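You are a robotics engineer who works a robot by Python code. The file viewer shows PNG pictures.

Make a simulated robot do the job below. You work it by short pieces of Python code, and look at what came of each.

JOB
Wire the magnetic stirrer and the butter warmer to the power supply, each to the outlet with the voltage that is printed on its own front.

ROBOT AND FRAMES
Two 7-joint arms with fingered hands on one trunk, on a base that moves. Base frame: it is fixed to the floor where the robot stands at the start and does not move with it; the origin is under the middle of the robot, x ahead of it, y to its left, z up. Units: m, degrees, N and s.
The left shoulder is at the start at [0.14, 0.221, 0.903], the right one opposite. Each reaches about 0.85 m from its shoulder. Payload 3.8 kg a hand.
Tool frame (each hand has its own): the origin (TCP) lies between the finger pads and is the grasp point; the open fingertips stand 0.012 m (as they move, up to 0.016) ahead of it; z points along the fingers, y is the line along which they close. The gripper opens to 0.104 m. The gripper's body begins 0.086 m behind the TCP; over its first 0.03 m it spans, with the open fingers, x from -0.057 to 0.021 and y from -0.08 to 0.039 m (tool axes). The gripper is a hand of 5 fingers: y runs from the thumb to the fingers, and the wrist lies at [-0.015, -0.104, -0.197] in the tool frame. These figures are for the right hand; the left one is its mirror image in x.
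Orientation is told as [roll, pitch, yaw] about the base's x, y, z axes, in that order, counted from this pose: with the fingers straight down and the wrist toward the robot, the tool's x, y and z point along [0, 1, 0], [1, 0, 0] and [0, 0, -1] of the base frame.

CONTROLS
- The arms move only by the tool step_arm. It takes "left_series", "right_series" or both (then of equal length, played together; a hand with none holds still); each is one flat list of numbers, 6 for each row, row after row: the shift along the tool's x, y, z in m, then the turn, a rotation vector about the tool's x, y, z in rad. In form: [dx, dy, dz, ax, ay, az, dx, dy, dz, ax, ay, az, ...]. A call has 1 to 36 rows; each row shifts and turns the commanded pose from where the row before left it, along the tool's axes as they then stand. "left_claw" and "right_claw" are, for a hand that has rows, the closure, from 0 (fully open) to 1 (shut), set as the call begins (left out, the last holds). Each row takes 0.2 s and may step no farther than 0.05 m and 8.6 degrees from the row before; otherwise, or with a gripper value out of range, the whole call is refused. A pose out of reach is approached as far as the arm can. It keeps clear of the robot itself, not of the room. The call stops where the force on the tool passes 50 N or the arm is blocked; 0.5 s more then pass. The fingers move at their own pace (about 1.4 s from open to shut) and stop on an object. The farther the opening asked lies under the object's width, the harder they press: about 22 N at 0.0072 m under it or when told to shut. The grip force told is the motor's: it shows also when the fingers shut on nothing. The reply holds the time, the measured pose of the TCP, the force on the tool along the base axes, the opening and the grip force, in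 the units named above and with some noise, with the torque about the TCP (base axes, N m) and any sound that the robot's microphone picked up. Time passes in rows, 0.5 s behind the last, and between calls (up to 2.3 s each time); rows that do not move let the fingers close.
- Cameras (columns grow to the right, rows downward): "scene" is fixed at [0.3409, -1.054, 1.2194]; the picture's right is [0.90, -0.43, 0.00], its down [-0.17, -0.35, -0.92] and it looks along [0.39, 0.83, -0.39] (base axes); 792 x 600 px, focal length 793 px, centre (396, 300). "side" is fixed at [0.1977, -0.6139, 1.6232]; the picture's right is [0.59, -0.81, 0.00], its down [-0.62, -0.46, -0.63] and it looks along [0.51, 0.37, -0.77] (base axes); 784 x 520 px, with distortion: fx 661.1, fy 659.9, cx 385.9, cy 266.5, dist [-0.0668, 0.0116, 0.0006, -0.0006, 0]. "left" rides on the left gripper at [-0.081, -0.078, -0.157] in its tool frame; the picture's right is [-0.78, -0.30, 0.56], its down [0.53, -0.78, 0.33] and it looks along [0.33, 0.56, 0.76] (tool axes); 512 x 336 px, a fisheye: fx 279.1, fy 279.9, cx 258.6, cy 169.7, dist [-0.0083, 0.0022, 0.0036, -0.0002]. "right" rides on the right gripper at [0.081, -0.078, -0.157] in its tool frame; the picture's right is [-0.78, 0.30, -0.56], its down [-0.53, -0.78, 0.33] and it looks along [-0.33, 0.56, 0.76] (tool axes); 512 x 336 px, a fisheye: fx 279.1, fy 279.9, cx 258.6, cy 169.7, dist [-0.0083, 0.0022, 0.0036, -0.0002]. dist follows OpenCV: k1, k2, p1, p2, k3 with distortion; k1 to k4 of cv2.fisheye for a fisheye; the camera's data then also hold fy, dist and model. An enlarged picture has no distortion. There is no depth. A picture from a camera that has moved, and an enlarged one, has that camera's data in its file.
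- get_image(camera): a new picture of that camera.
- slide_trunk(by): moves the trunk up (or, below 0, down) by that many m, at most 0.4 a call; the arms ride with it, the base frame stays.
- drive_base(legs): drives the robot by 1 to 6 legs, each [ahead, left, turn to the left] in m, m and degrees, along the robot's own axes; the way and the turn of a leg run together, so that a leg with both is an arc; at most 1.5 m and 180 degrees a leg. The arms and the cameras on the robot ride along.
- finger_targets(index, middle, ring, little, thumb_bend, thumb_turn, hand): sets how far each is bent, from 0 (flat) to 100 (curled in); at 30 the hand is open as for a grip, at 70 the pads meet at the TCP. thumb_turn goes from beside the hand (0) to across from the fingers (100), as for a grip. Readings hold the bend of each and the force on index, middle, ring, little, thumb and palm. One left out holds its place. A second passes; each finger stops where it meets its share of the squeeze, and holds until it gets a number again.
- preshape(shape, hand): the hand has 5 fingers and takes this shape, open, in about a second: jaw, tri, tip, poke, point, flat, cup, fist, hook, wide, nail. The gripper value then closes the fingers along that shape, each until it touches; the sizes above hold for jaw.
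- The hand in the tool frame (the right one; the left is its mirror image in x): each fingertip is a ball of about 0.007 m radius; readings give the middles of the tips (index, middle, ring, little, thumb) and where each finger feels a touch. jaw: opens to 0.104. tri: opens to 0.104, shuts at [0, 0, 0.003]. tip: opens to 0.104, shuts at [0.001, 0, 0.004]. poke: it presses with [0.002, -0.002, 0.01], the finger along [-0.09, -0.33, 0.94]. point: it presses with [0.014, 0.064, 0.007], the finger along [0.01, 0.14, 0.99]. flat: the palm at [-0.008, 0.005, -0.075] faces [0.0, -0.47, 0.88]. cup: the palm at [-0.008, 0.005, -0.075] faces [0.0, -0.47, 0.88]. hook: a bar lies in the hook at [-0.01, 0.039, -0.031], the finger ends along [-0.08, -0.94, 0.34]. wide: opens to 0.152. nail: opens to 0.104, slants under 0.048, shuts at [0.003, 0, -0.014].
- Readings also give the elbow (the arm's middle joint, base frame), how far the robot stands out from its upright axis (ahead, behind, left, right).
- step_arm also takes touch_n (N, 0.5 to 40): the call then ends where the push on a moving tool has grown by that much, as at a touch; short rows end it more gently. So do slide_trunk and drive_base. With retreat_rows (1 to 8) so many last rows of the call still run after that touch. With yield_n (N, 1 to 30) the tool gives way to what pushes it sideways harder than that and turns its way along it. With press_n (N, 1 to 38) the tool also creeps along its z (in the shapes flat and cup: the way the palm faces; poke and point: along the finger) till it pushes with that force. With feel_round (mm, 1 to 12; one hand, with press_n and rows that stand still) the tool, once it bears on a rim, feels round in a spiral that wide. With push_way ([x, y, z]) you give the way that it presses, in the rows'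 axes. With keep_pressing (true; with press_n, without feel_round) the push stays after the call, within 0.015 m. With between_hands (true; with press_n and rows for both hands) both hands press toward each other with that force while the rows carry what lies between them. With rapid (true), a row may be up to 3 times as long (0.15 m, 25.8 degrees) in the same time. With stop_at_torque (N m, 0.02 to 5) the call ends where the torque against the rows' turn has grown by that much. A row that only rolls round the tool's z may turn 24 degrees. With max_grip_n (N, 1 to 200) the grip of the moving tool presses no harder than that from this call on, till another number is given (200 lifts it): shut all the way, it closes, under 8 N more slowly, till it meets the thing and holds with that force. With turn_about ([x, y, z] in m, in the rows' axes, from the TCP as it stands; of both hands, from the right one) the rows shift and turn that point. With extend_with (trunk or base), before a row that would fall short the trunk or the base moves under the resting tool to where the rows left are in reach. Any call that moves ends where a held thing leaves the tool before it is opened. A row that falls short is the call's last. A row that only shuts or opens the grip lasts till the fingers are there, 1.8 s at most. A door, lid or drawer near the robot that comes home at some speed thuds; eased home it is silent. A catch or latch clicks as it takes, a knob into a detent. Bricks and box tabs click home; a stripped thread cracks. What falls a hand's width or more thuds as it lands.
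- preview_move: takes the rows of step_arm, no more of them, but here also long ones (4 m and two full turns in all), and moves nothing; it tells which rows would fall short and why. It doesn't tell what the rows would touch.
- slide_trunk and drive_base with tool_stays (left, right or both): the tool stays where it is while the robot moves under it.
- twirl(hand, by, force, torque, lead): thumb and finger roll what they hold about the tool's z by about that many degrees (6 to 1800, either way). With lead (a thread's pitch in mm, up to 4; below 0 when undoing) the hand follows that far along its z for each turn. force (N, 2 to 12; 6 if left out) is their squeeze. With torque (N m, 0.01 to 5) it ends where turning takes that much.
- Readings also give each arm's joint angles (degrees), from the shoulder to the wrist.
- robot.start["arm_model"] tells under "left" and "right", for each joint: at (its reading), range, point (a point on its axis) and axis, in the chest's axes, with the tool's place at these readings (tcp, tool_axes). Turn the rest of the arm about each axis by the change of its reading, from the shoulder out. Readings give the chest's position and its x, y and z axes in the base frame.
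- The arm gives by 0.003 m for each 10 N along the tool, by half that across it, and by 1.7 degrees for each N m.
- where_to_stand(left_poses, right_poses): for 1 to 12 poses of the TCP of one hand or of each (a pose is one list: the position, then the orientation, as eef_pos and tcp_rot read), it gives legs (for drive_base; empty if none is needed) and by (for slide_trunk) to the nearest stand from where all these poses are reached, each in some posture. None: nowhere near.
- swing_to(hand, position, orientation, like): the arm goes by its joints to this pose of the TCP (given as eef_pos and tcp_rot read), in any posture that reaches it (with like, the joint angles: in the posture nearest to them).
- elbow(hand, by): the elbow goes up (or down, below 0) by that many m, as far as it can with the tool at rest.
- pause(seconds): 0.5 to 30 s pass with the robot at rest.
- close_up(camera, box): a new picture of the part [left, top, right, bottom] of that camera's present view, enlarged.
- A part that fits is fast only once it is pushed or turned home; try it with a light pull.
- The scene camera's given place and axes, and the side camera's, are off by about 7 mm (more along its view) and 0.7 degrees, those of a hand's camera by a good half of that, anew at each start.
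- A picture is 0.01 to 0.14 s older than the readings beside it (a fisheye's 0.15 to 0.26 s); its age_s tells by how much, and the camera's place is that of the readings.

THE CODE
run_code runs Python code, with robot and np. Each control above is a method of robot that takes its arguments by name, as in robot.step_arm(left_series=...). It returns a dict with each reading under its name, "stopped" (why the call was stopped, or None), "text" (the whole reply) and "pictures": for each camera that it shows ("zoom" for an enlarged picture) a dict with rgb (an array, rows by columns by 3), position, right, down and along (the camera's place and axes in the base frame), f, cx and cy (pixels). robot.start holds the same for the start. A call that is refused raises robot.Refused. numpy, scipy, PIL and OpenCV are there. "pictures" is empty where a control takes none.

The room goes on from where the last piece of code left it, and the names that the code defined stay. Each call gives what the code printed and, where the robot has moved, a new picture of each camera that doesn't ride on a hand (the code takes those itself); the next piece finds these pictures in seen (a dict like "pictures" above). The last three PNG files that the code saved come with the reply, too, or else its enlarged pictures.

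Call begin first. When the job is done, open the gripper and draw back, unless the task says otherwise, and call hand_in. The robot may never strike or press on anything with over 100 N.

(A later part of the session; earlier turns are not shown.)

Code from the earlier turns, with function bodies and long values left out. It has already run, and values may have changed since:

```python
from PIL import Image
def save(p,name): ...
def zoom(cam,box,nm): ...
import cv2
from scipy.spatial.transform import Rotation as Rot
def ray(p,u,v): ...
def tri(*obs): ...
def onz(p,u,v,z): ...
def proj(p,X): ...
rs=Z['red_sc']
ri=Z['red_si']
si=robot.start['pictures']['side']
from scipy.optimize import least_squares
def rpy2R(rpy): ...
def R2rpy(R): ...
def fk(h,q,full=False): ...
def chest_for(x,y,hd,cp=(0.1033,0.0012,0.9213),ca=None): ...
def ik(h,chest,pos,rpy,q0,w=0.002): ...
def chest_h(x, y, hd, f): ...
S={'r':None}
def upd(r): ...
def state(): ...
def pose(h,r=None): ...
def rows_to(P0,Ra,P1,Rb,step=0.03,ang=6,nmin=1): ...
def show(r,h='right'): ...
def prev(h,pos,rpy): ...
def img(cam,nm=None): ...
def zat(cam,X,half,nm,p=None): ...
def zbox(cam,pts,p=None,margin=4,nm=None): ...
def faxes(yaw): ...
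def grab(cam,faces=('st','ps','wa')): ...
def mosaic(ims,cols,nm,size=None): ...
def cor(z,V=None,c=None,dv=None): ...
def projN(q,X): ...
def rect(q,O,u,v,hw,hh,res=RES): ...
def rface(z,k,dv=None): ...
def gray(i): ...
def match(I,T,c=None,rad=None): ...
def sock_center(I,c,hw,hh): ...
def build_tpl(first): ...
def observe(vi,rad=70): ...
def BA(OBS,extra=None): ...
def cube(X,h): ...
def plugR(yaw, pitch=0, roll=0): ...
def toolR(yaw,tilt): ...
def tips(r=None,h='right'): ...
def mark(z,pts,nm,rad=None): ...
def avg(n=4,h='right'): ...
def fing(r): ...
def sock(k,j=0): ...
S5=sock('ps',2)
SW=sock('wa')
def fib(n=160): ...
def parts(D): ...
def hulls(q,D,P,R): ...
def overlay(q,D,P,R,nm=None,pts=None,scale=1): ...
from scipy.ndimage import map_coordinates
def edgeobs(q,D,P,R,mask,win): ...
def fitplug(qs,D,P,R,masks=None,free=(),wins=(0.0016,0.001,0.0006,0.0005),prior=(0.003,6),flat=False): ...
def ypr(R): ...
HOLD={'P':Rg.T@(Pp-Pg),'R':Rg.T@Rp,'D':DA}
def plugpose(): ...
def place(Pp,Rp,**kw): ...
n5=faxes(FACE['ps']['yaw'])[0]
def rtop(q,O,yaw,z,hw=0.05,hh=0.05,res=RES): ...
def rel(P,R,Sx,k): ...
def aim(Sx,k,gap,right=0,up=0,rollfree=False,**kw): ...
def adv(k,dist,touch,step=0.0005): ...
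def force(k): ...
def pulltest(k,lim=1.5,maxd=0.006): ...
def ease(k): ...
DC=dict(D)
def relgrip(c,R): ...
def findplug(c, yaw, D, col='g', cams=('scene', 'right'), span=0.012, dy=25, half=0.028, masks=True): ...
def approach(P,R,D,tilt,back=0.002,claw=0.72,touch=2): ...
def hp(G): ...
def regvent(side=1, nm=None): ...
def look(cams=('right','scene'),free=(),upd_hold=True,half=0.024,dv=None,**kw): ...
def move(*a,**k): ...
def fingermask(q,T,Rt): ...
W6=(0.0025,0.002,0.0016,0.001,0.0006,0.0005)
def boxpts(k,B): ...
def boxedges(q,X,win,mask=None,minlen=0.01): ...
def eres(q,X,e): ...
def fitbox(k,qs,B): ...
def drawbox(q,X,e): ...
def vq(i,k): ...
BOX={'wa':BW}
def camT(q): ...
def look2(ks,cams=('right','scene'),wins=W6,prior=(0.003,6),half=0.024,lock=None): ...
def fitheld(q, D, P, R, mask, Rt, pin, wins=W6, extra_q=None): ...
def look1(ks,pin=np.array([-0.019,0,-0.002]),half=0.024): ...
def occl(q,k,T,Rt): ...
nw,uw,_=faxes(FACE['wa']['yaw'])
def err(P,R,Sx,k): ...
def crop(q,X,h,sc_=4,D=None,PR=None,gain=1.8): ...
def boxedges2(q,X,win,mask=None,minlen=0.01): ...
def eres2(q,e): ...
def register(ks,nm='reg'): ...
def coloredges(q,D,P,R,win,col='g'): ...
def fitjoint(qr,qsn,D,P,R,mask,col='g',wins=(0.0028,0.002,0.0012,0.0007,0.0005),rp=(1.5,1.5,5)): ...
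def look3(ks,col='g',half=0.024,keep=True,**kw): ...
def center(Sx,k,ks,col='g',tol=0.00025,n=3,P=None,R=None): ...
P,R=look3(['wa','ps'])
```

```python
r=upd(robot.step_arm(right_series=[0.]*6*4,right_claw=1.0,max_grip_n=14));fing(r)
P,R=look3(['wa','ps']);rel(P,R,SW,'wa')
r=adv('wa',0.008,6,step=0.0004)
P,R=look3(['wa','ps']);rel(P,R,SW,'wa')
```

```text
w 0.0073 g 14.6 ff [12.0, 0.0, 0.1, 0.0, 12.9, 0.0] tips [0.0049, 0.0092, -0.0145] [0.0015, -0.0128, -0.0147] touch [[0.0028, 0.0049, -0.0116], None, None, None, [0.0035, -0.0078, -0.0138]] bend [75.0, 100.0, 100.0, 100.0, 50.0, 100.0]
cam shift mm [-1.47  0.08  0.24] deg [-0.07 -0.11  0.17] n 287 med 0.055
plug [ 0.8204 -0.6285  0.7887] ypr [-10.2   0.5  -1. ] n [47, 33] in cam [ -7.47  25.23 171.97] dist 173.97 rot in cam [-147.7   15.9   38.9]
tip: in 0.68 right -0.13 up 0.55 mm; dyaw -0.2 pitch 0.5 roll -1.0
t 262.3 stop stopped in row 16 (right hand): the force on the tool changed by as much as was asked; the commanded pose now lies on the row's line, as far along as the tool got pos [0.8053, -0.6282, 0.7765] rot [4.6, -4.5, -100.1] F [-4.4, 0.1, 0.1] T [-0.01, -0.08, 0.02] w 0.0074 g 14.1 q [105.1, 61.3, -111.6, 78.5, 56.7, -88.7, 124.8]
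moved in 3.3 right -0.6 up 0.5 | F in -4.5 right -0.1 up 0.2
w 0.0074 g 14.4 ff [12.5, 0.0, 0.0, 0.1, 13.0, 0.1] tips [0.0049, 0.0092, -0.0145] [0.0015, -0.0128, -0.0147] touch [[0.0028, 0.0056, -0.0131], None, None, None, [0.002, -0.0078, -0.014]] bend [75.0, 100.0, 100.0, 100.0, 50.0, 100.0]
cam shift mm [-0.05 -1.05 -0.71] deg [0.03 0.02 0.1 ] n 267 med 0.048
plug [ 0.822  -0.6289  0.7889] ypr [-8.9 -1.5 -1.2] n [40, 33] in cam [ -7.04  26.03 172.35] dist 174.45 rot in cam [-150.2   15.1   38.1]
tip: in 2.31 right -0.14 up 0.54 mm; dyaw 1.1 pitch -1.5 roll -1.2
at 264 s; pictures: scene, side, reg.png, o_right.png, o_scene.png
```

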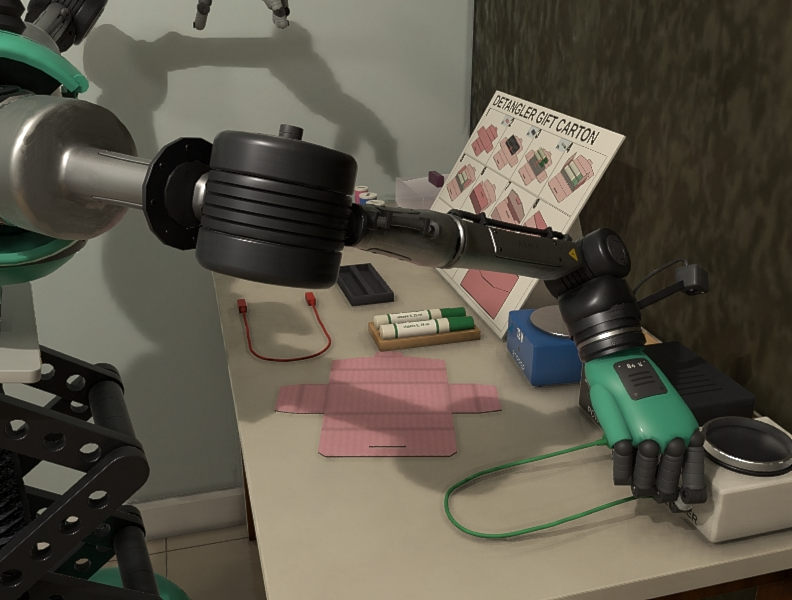

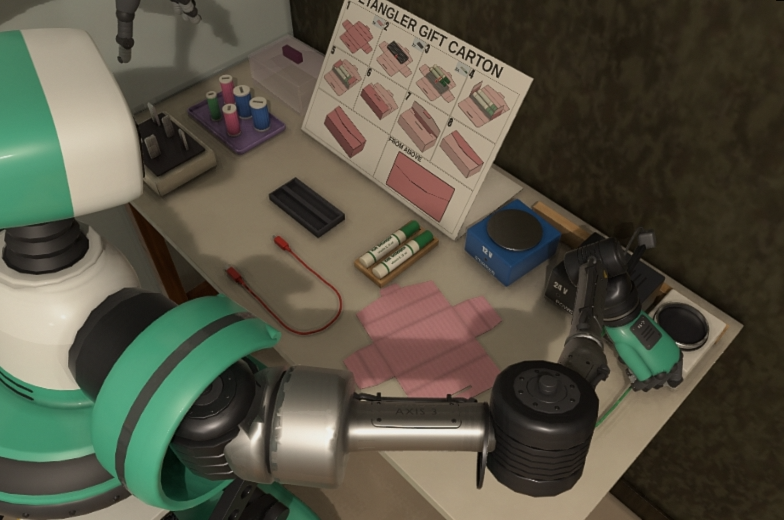

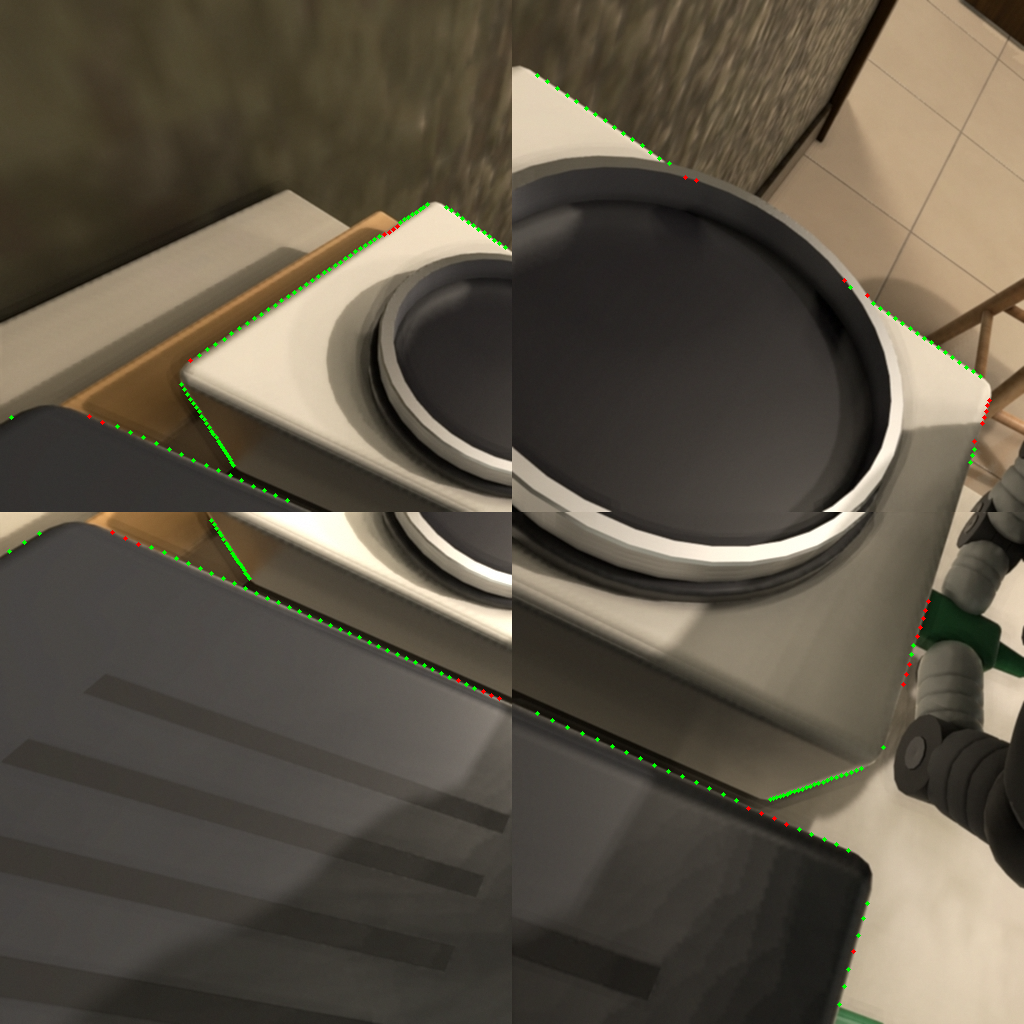

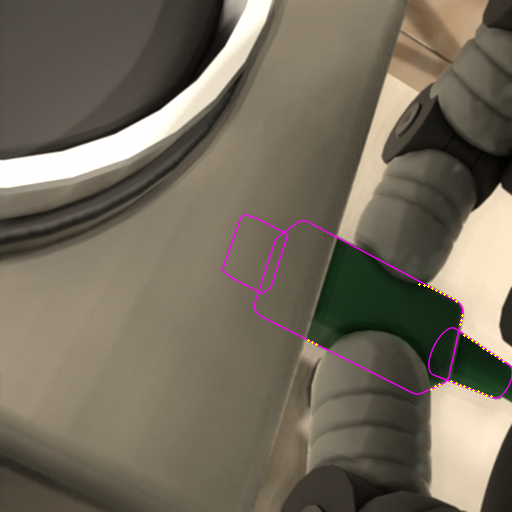

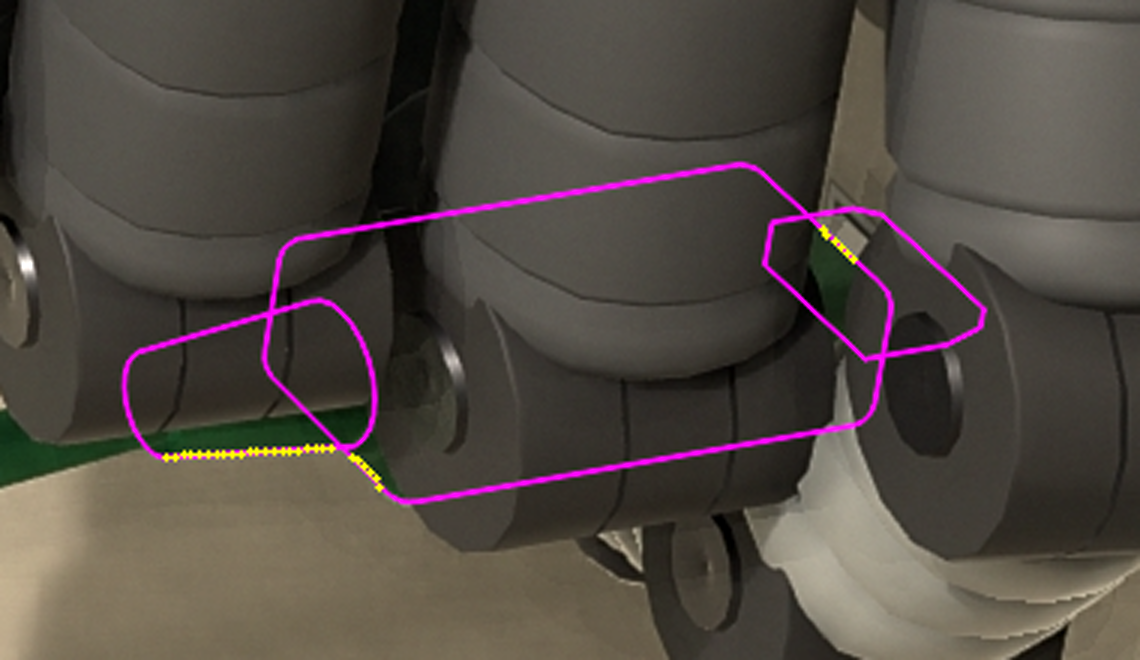

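```python
move('right',d=[0,0,-0.0004],still=1,quiet=True)
r=adv('wa',0.012,9,step=0.0004)
P,R=look3(['wa','ps']);rel(P,R,SW,'wa')
```

```text
t 269.5 stop stopped in row 24 (right hand): the force on the tool changed by as much as was asked; the commanded pose now lies on the row's line, as far along as the tool got pos [0.8084, -0.629, 0.7771] rot [4.5, -4.6, -100.1] F [-5.2, 0.7, 0.2] T [-0.05, -0.05, 0.05] w 0.0073 g 13.9 q [104.6, 60.4, -111.2, 77.0, 56.7, -88.5, 124.3]
moved in 3.2 right 0.3 up 0.6 | F in -4.8 right -0.3 up -0.3
w 0.0073 g 14.5 ff [12.8, 0.0, 0.0, 0.0, 13.5, 0.0] tips [0.0049, 0.0092, -0.0145] [0.0037, -0.0135, -0.015] touch [[0.0018, 0.005, -0.0133], None, None, None, [0.0039, -0.0084, -0.0134]] bend [75.0, 100.0, 100.0, 100.0, 50.0, 100.0]
cam shift mm [-1.25 -0.35 -0.63] deg [ 0.04  0.03 -0.18] n 264 med 0.053
plug [ 0.8261 -0.6295  0.789 ] ypr [-10.1  -0.5  -2.1] n [38, 27] in cam [ -6.66  25.67 172.22] dist 174.25 rot in cam [-148.5   15.4   37.7]
tip: in 6.45 right -0.11 up 0.77 mm; dyaw -0.1 pitch -0.5 roll -2.1
at 271 s; pictures: scene, side, reg.png, o_right.png, o_scene.png
```

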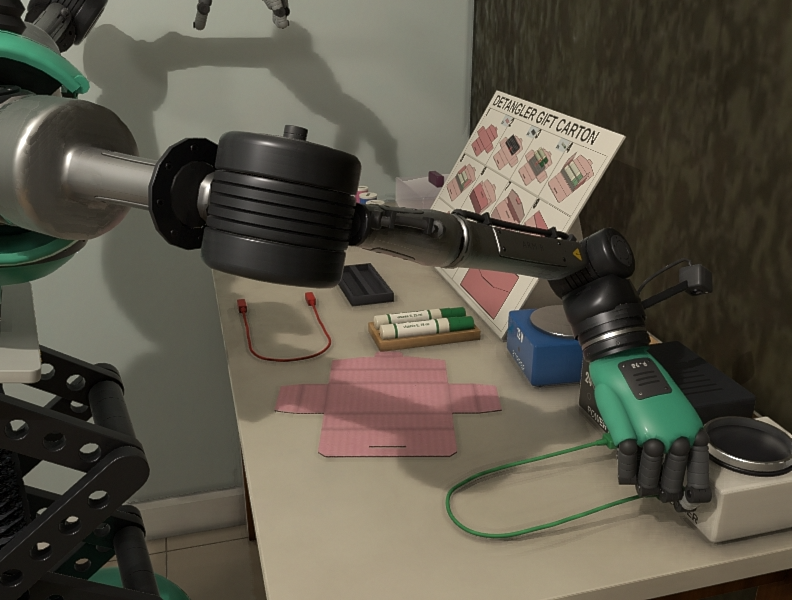

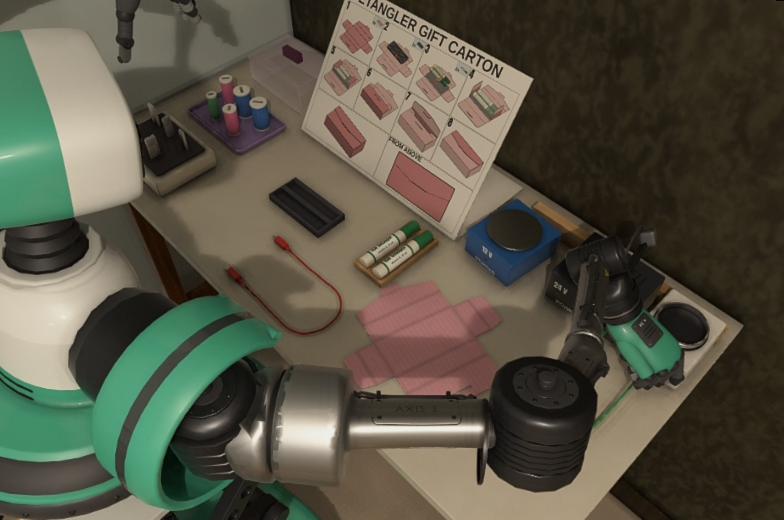

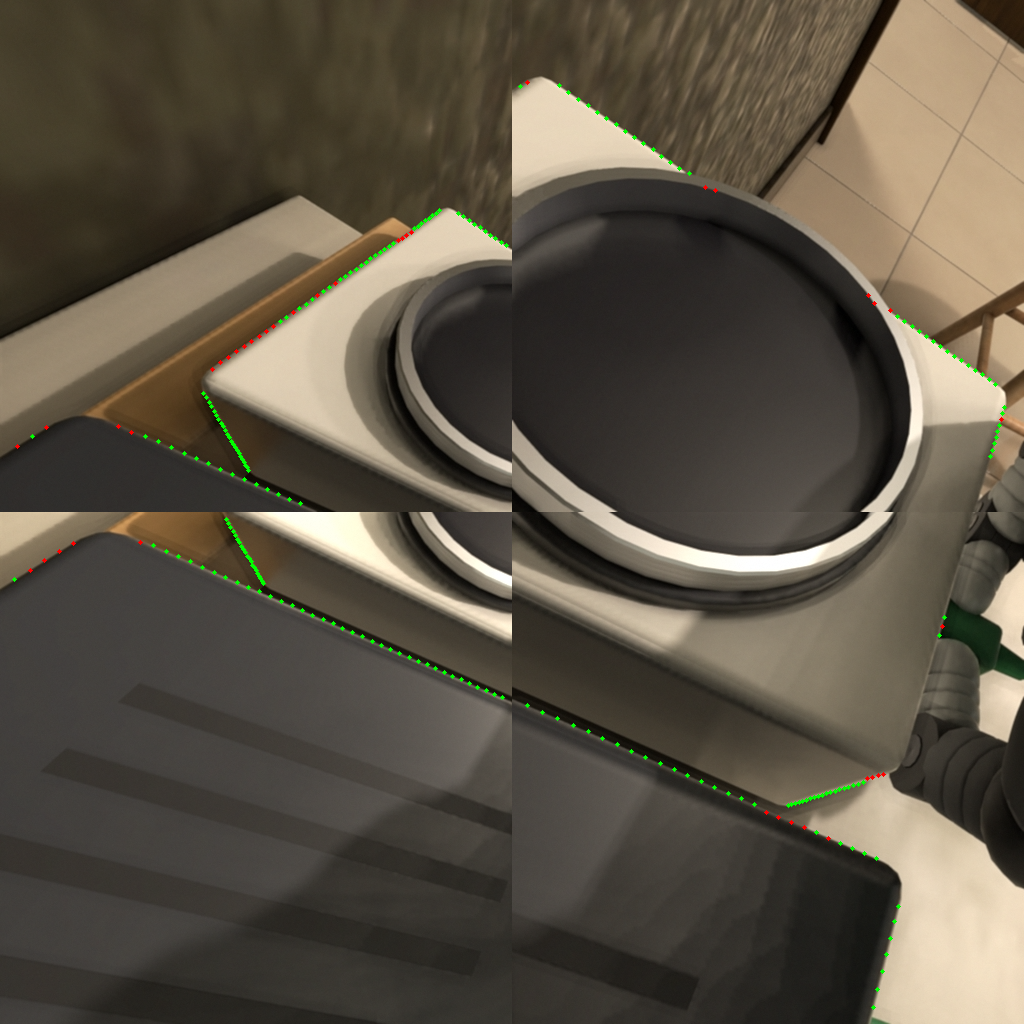

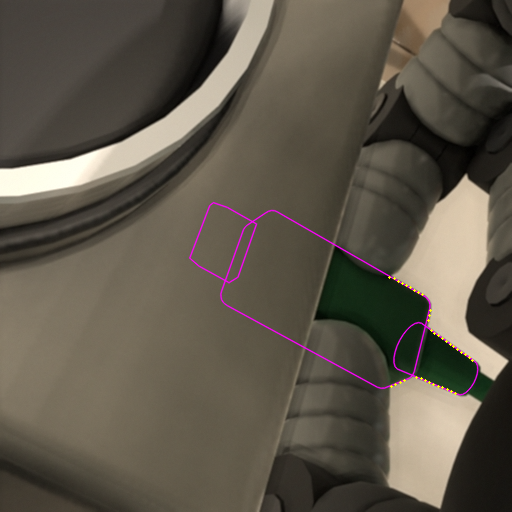

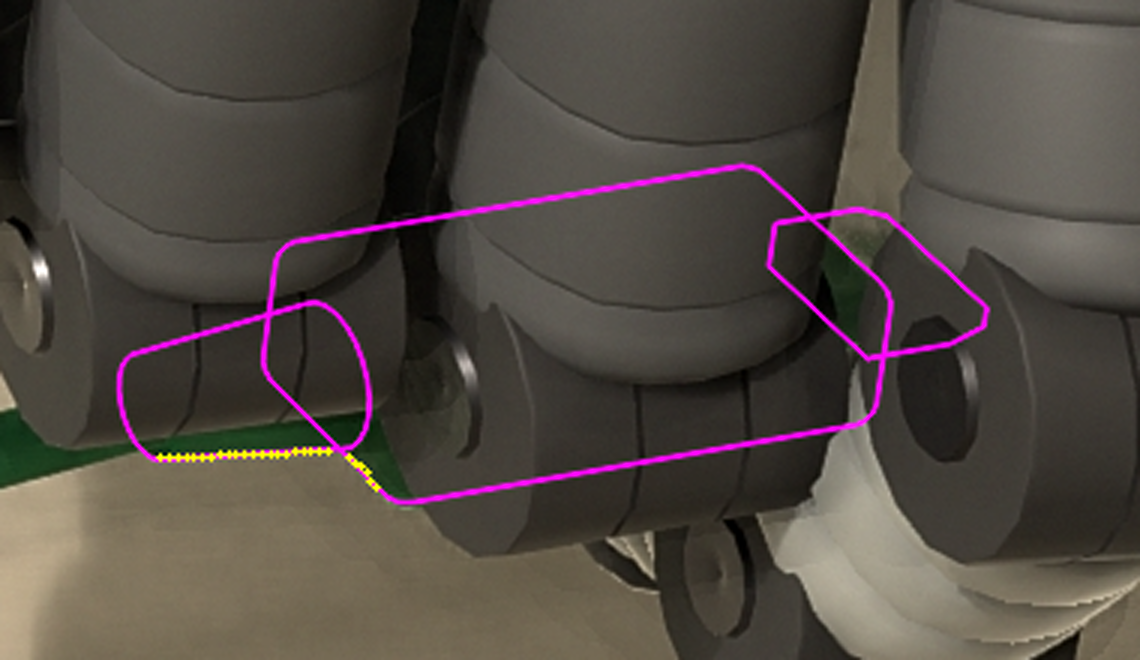

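```python
r=adv('wa',0.007,10,step=0.0004)
P,R=look3(['wa','ps']);rel(P,R,SW,'wa')
pulltest('wa',1.2)
P,R=look3(['wa','ps']);rel(P,R,SW,'wa')
r=adv('wa',0.009,13,step=0.0005)
ease('wa')
r=upd(robot.step_arm(right_series=[0.]*6*6,right_claw=0.76));show(r);fing(r)
move('right',d=-nw*0.005+[0,0,0.02],step=0.004)
move('right',d=-nw*0.03+[0,0,0.05],step=0.01,quiet=True)
move('right',[0.70,-0.56,0.89],toolR(-10,10),still=2)
q1=cor(zbox('scene',cube(SW-n5*0.012,0.022),nm='C_in'));q2=cor(zbox('right',cube((SW+S5)/2-n5*0.012,0.05),nm='C_in_r'))
D,P,R,E,e=fitplug([q1,q2],DC,SW,plugR(-10));rel(P,R,SW,'wa')
```

```text
t 274.6 stop None pos [0.8128, -0.6304, 0.7749] rot [4.3, -4.7, -100.0] F [-13.4, 4.0, -0.8] T [-0.08, -0.15, 0.05] w 0.0072 g 14.1 q [104.2, 59.3, -110.9, 75.2, 57.0, -88.3, 123.6]
moved in 4.7 right 0.7 up -2.2 | F in -13.0 right -0.9 up -1.0
w 0.0072 g 14.1 ff [12.3, 0.0, 0.0, 0.0, 15.1, 0.0] tips [0.0041, 0.0097, -0.0143] [0.0015, -0.0136, -0.0151] touch [[0.0009, 0.0044, -0.0111], None, None, None, [0.0027, -0.0076, -0.0137]] bend [75.0, 100.0, 100.0, 100.0, 50.0, 100.0]
cam shift mm [ 0.1  -0.69 -0.31] deg [ 0.12  0.03 -0.09] n 257 med 0.053
plug [ 0.8312 -0.6303  0.7876] ypr [-8.4 -1.3 -2.1] n [22, 14] in cam [ -8.44  25.98 172.71] dist 174.85 rot in cam [-150.3   16.1   37.3]
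tip: in 11.57 right -0.45 up -0.77 mm; dyaw 1.5 pitch -1.3 roll -2.1
  back 0.0 mm, F [-11.5  -0.8  -1. ] [ 0.812  -0.6301  0.7771]
  back 1.0 mm, F [-11.8  -1.1  -0.7] [ 0.8121 -0.6301  0.7771]
  back 2.0 mm, F [-7.8 -0.6 -1.2] [ 0.8118 -0.63    0.7771]
  back 3.0 mm, F [-6.9 -0.7 -1.3] [ 0.8116 -0.63    0.7771]
  back 4.0 mm, F [-5.4 -0.2 -1.5] [ 0.8115 -0.629   0.776 ]
  back 5.0 mm, F [-2.5  1.  -1.1] [ 0.811  -0.6289  0.7759]
  back 5.4 mm, F [-2.9  0.8 -1.4] [ 0.811  -0.6289  0.7759]
  back 5.8 mm, F [-3.1 -0.1 -2. ] [ 0.8099 -0.6297  0.7751]
cam shift mm [-0.46  0.71 -1.13] deg [ 0.06  0.07 -0.03] n 257 med 0.044
plug [ 0.8261 -0.6297  0.7884] ypr [-10.7  -0.8  -2.2] n [42, 36] in cam [ -5.19  26.69 172.91] dist 175.03 rot in cam [-148.1   14.8   37.7]
tip: in 6.45 right 0.16 up 0.17 mm; dyaw -0.8 pitch -0.8 roll -2.2
t 289.8 stop None pos [0.8157, -0.6304, 0.7762] rot [4.2, -4.7, -100.3] F [-11.7, 3.5, -0.8] T [-0.06, -0.12, 0.06] w 0.0065 g 14.0 q [103.7, 58.7, -110.3, 74.1, 56.9, -88.2, 123.2]
moved in 6.0 right -0.3 up 1.1 | F in -12.0 right -0.7 up -1.2
w 0.0065 g 13.3 ff [11.0, 0.0, 0.0, 0.0, 12.8, 0.0] tips [0.0037, 0.0092, -0.0143] [0.0023, -0.0132, -0.015] touch [[0.0019, 0.0037, -0.0118], None, None, None, [0.0033, -0.0076, -0.0141]] bend [75.0, 100.0, 100.0, 100.0, 50.0, 100.0]
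eased [-2.5  0.8 -3.1]
t 300.8 stop None pos [0.8148, -0.6292, 0.7773] rot [4.3, -4.6, -100.1] F [-0.4, -0.1, 0.0] T [-0.03, 0.03, -0.03] w 0.0253 g 0.1 q [103.9, 59.3, -110.1, 75.1, 56.7, -88.5, 123.4]
w 0.0253 g 0.1 ff [0.0, 0.0, 0.0, 0.0, 0.1, 0.0] tips [0.0021, 0.0198, -0.0146] [0.0021, -0.02, -0.0149] touch None bend [71.0, 93.0, 95.0, 96.0, 50.0, 100.0]
t 302.3 stop None pos [0.8107, -0.6292, 0.7967] rot [4.4, -4.6, -100.1] F [0.0, -0.1, -0.3] T [0.01, 0.01, -0.03] w 0.0253 g 0.1 q [105.9, 61.3, -109.1, 78.0, 56.3, -91.2, 122.4]
t 305.5 stop None pos [0.701, -0.5601, 0.8902] rot [10.2, -0.2, -100.2] F [-0.1, -0.6, 0.2] T [-0.03, 0.01, -0.01] w 0.0254 g 0.1 q [114.2, 84.1, -100.2, 118.5, 57.2, -108.8, 131.9]
tip: in 6.62 right 0.12 up 0.31 mm; dyaw 0.2 pitch -0.9 roll 4.1
at 305 s; pictures: scene, side, o_scene.png, C_in.png, C_in_r.png
```

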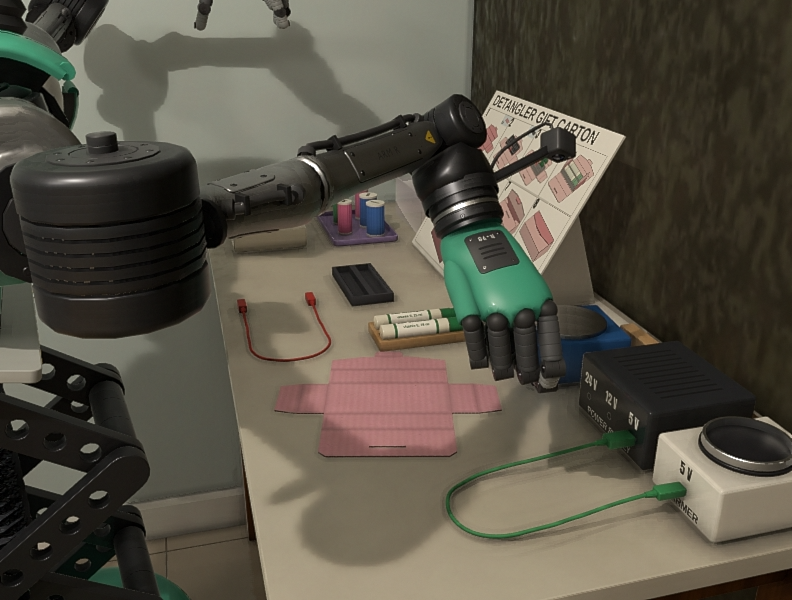

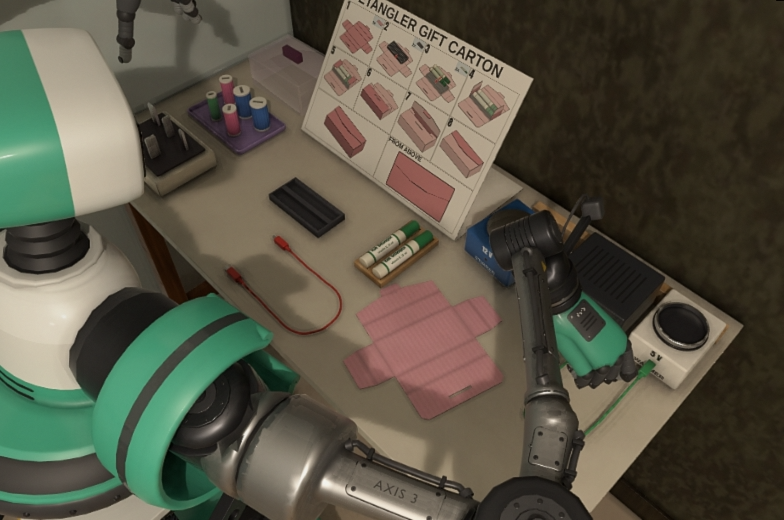

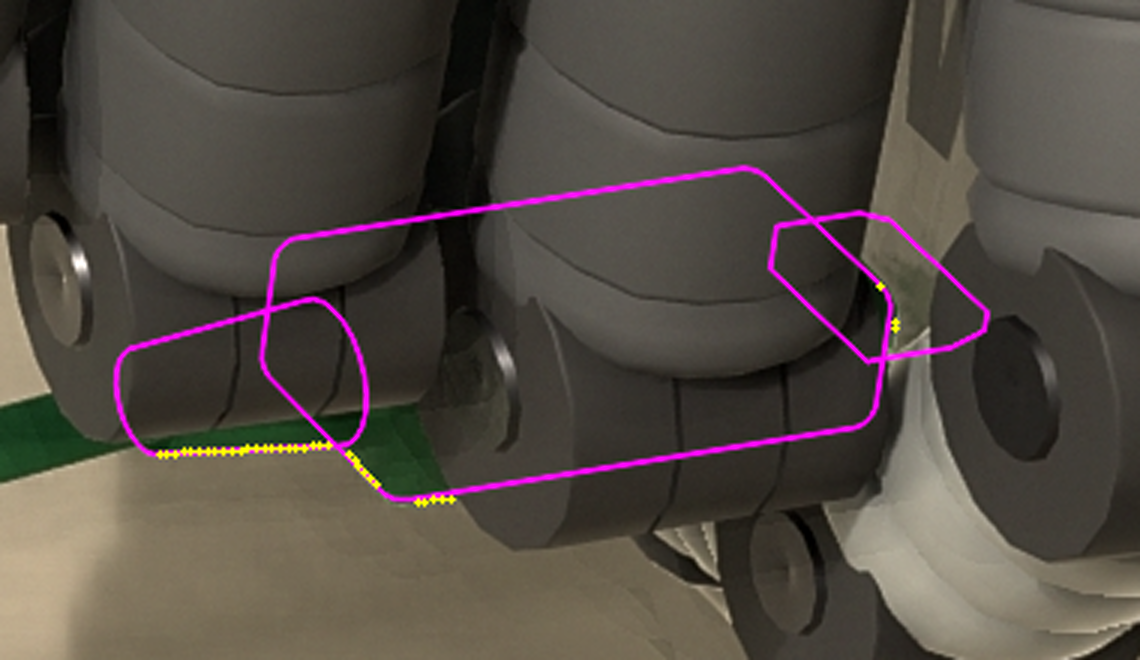

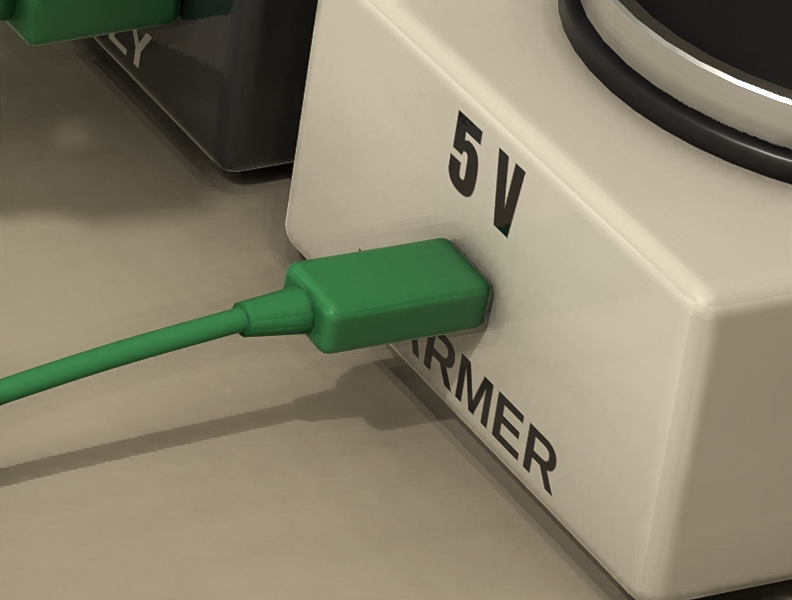

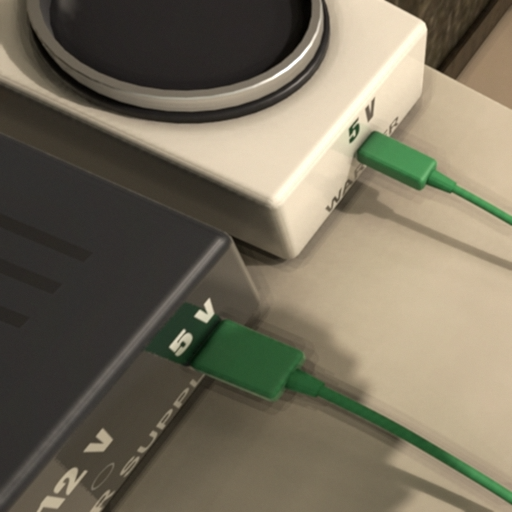

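```python
r=move('left',d=[0.0,0.0,0.14],step=0.03);print(r['left_elbow'],r['stands out'])
r=upd(robot.preshape(shape='tip',hand='right'))
X2=np.array([0.692,-0.022,0.7665]);X1=np.array([0.594,-0.005,0.7665])
qsA=[cor(zbox(c,cube(X2,0.024))) for c in('scene','side')]
ri['cam']='side';rs['cam']='scene'
c2=tri((cor(rs),574,127),(cor(ri),400,109))[0];c1=tri((cor(rs),161,167),(cor(ri),209,233))[0];print(c1,c2)
DR=dict(L=0.0277,W=0.0125,H=0.012,rr=0.0015,l=0.009,w=0.0055,h=0.0055,c=0.0015,cz=0.001,r1=0.0035,r2=0.0025,lr=0.01,round=True)
_edgeobs=edgeobs
c=c2.copy();c[2]=0.7668
D,P,R,E,e=fitplug(qsA,DR,c+plugR(80)[:,0]*0.0138,plugR(80),None,('L','W','H','l','w'),wins=(0.002,0.0016,0.001,0.001,0.0006,0.0005),flat=True)
print(P,ypr(R),e,{k:round(float(v)*1000,2) for k,v in D.items()})
mosaic([crop(q,P-R[:,0]*0.01,(130,110),3,D,(P,R),gain=1.2) for q in qsA],2,'m')
DR=D;P2,R2=P,R
si_=dict(si);print('black tray',[onz(cor(ri),*q_,0.761) for q_ in[(545,93),(440,12)]],'wood tray',onz(cor(ri),690,205,0.761))
```

```text
t 307.0 stop None pos [0.6498, 0.1003, 1.2874] rot [0.0, -0.1, 0.2] F [1.0, 0.4, -0.2] T [-0.01, 0.02, -0.01] w 0.1037 g 0.1 q [150.4, 47.8, -71.1, 93.8, 99.5, -115.8, 49.5]
[0.464, 0.319, 1.2406] [0.478, 0.393, 0.494, 0.575]
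[0.5927 0.0001 0.7716] [ 0.6915 -0.0177  0.7713]
[ 0.6941 -0.0018  0.7663] [80.5156  0.0135  0.0071] 0.000986589057691641 {'L': 27.29, 'W': 11.57, 'H': 11.54, 'rr': 1.5, 'l': 6.4, 'w': 7.5, 'h': 5.5, 'c': 1.5, 'cz': 1.0, 'r1': 3.5, 'r2': 2.5, 'lr': 10.0, 'round': 1000.0}
black tray [array([ 0.7419, -0.0561,  0.761 ]), array([0.7515, 0.0138, 0.761 ])] wood tray [ 0.7294 -0.1468  0.761 ]
at 308 s; pictures: scene, side, m.png
```

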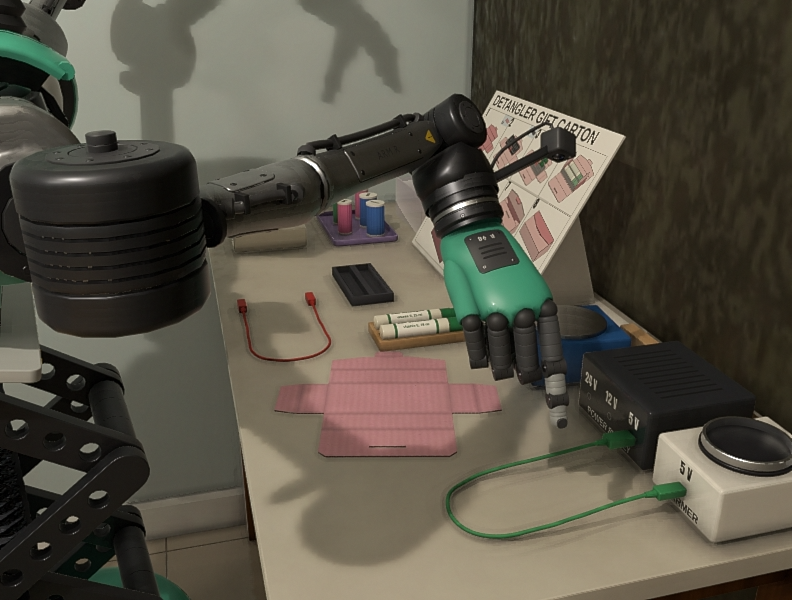

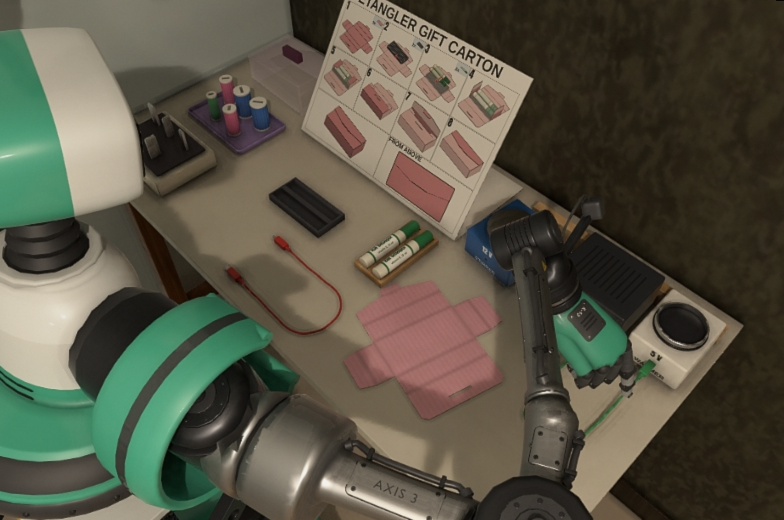

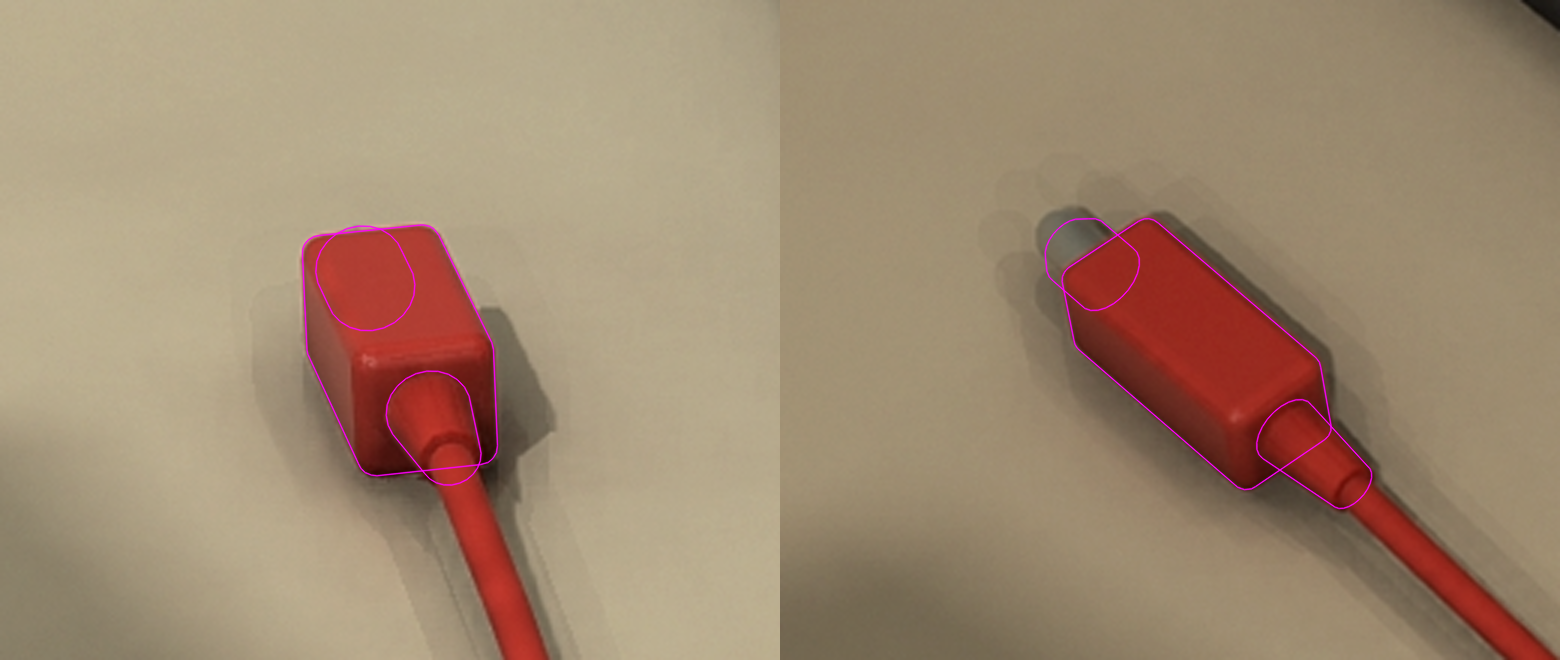

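```python
DR.update(l=0.009,w=0.0055)
r=upd(robot.step_arm(right_series=[0.]*6*2,right_claw=0.72))
c2=P2-R2[:,0]*DR['L']/2
def prevpath(wps):
    P0,Ra=pose('right');rows=[]
    for p_,R_ in wps:
        rows+=rows_to(P0,Ra,np.array(p_,float),R_,0.05,8.5);P0,Ra=np.array(p_,float),R_
    t=robot.preview_move(right_series=[float(x) for x in np.concatenate(rows)])['text'];print(t);return 'every row is in reach' in t
wps=[([0.75,-0.30,0.90],toolR(25,10)),(c2+[0,0,0.08],toolR(80.5,10))]
if prevpath(wps):
    for p_,R_ in wps:r=move('right',p_,R_,step=0.025,ang=5,still=1);print(r['right_elbow'])
    state();qs=[cor(zbox(c,cube(c2,0.024))) for c in('right','scene','side')]
    mosaic([overlay(q,DR,P2,R2) for q in qs],2,'m')
```

```text
every row is in reach
right fingertips at the last pose, as now bent (base frame): [[0.712, -0.018, 0.842], [0.683, -0.032, 0.891], [0.678, -0.048, 0.896], [0.675, -0.06, 0.901], [0.667, -0.011, 0.844]]
t 312.9 stop None pos [0.7479, -0.2995, 0.8992] rot [10.0, 0.2, -64.7] F [0.0, 0.2, 0.7] T [0.01, 0.02, 0.01] w 0.0272 g 0.0 q [115.5, 50.6, -100.2, 123.1, 63.9, -105.6, 136.4]
[0.5262, -0.5284, 1.1157]
t 315.8 stop None pos [0.6914, -0.015, 0.8453] rot [9.7, -0.3, -9.7] F [0.0, -0.3, 0.2] T [0.0, 0.02, -0.01] w 0.0272 g 0.1 q [110.5, 14.9, -100.0, 117.1, 54.3, -87.1, 118.8]
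[0.6187, -0.3643, 1.0938]
at 316 s; pictures: scene, side, m.png
```

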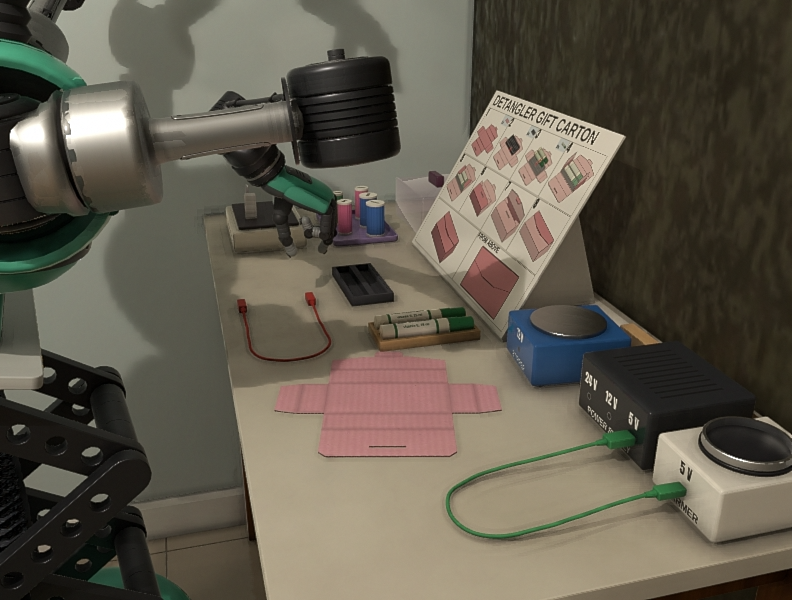

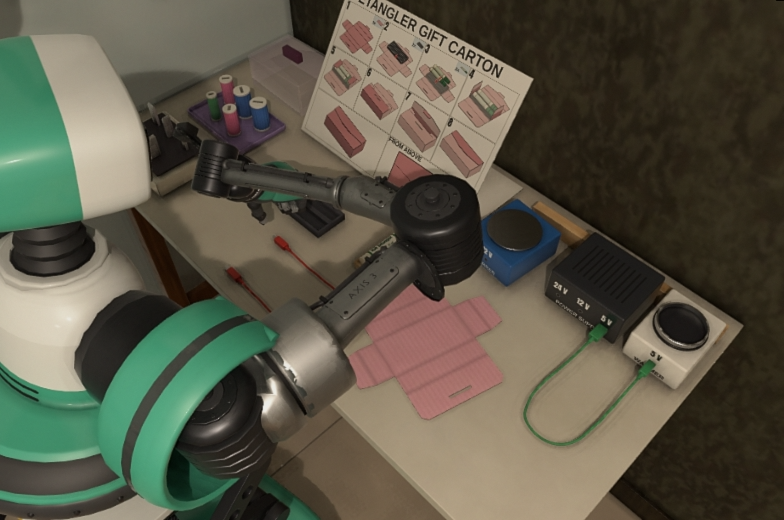

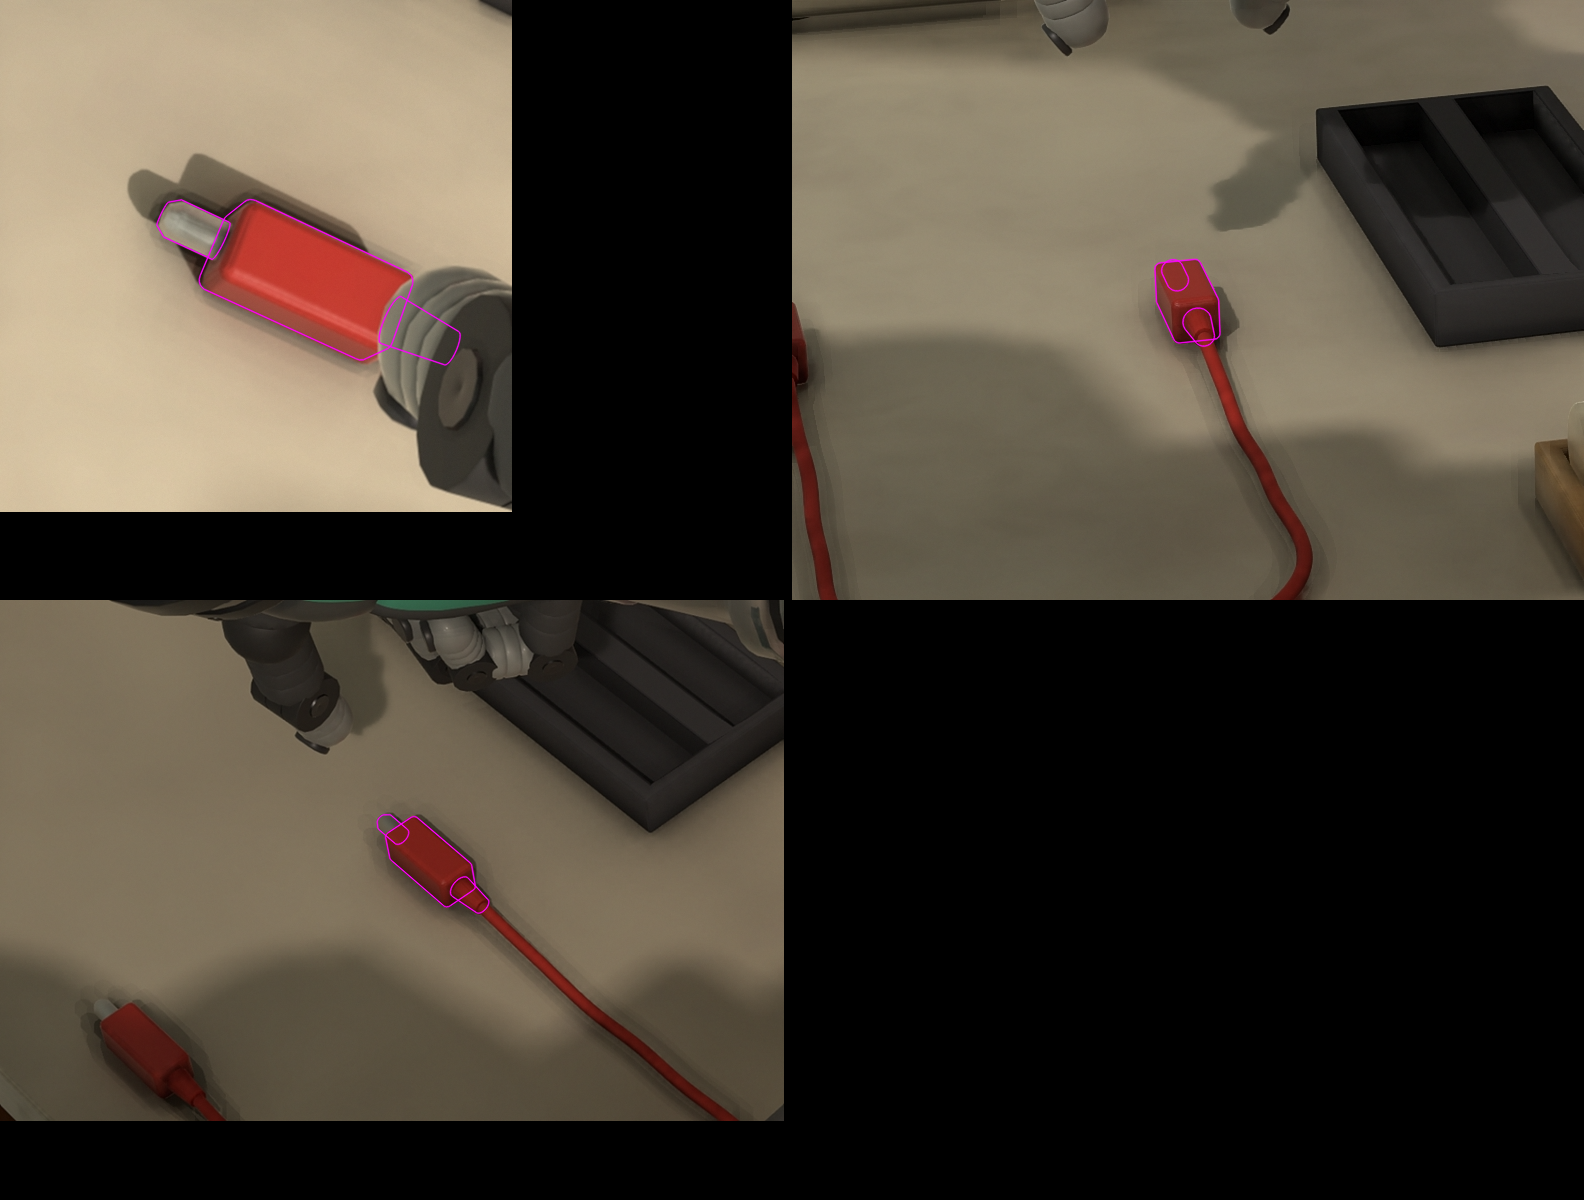

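```python
c2=approach(P2,R2,DR,10,back=0.003,claw=0.74)
r=upd(robot.step_arm(right_series=[0.]*6*10,right_claw=1.0,max_grip_n=8));show(r);fing(r);relgrip(c2,R2)
Pg,Rg=pose('right');HOLD={'D':DR,'P':Rg.T@(P2-Pg),'R':Rg.T@R2}
r=move('right',d=[0,0,0.008],step=0.002,still=2);fing(r)
r=upd(robot.step_arm(right_series=[0.]*6*5,right_claw=1.0,max_grip_n=12));fing(r)
r=upd(robot.pause(seconds=3));fing(r)
P,R=look(cams=('right','scene','side'),wins=W6)
```

```text
t 318.5 stop None pos [0.6939, -0.0207, 0.7963] rot [9.7, -0.1, -9.6] F [-0.2, -0.3, -1.0] T [0.03, 0.05, 0.06] w 0.0261 g 0.1 q [106.3, 14.8, -105.4, 116.1, 47.7, -83.9, 121.3]
tips rel plug centre (fwd,right,down) mm [[-3.1, 20.8, -11.6], [-2.8, -21.6, -12.9]]
tips rel plug centre (fwd,right,down) mm [[-2.4, 21.6, -10.1], [-2.0, -20.8, -11.3]]
t 325.1 stop stopped in row 19 (right hand): the force on the tool changed by as much as was asked; the commanded pose now lies on the row's line, as far along as the tool got pos [0.6922, -0.0201, 0.7723] rot [10.2, 0.1, -9.6] F [-0.5, 0.6, -0.5] T [0.01, 0.0, -0.01] w 0.0279 g 0.1 q [103.6, 14.0, -108.0, 114.6, 44.4, -81.9, 123.1]
w 0.0279 g 0.1 ff [0.5, 0.0, 0.0, 0.0, 0.1, 0.0] tips [0.0001, 0.0203, 0.0046] [-0.0002, -0.0214, 0.0032] touch [[-0.005, 0.0209, 0.0107], None, None, None, None] bend [59.0, 93.0, 95.0, 96.0, 59.0, 100.0]
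tips rel plug centre (fwd,right,down) mm [[-3.8, 21.4, -1.5], [-4.3, -20.3, -2.9]]
t 328.3 stop None pos [0.692, -0.0199, 0.7726] rot [10.2, 0.1, -9.6] F [-0.3, 0.5, 0.2] T [0.03, -0.02, 0.05] w 0.006 g 3.4 q [103.7, 14.0, -107.9, 114.7, 44.4, -81.9, 123.1]
w 0.006 g 3.4 ff [3.2, 0.1, 0.0, 0.0, 3.3, 0.0] tips [0.0012, 0.0101, 0.0035] [0.0, -0.0137, 0.0025] touch [[0.0013, 0.004, 0.0039], None, None, None, [0.0003, -0.0077, 0.0038]] bend [67.0, 98.0, 99.0, 100.0, 66.0, 100.0]
tips rel plug centre (fwd,right,down) mm [[-2.8, 11.0, -3.1], [-4.1, -12.8, -3.9]]
t 329.8 stop None pos [0.6929, -0.0185, 0.7813] rot [10.2, 0.1, -9.6] F [0.4, -0.2, 0.1] T [0.01, 0.04, 0.01] w 0.006 g 3.5 q [104.3, 14.4, -107.0, 115.2, 45.3, -82.6, 122.6]
w 0.006 g 3.5 ff [3.2, 0.0, 0.1, 0.0, 3.2, 0.0] tips [0.0012, 0.0101, 0.0035] [0.0, -0.0137, 0.0025] touch [[0.0011, 0.004, 0.0037], None, None, None, [0.0, -0.0086, 0.0036]] bend [67.0, 98.0, 99.0, 100.0, 66.0, 100.0]
w 0.0076 g 5.8 ff [5.7, 0.0, 0.1, 0.0, 5.6, 0.1] tips [0.0012, 0.0089, 0.0036] [0.0011, -0.0131, 0.0031] touch [[0.001, 0.004, 0.0035], None, None, None, [0.0012, -0.0078, 0.0034]] bend [67.0, 99.0, 100.0, 100.0, 65.0, 100.0]
w 0.006 g 5.3 ff [5.7, 0.0, 0.1, 0.0, 5.7, 0.0] tips [0.0012, 0.0089, 0.0036] [0.0, -0.0128, 0.0019] touch [[0.0005, 0.0035, 0.0039], None, None, None, [-0.0004, -0.0086, 0.0038]] bend [67.0, 100.0, 100.0, 100.0, 66.0, 100.0]
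plug front [ 0.6925 -0.0017  0.7752] ypr [81.3  0.3  0.1] err 0.039 n [82, 49, 60] inhand [15.2 -3.2  8.8]
at 334 s; pictures: scene, side, o_right.png, o_scene.png, o_side.png
```

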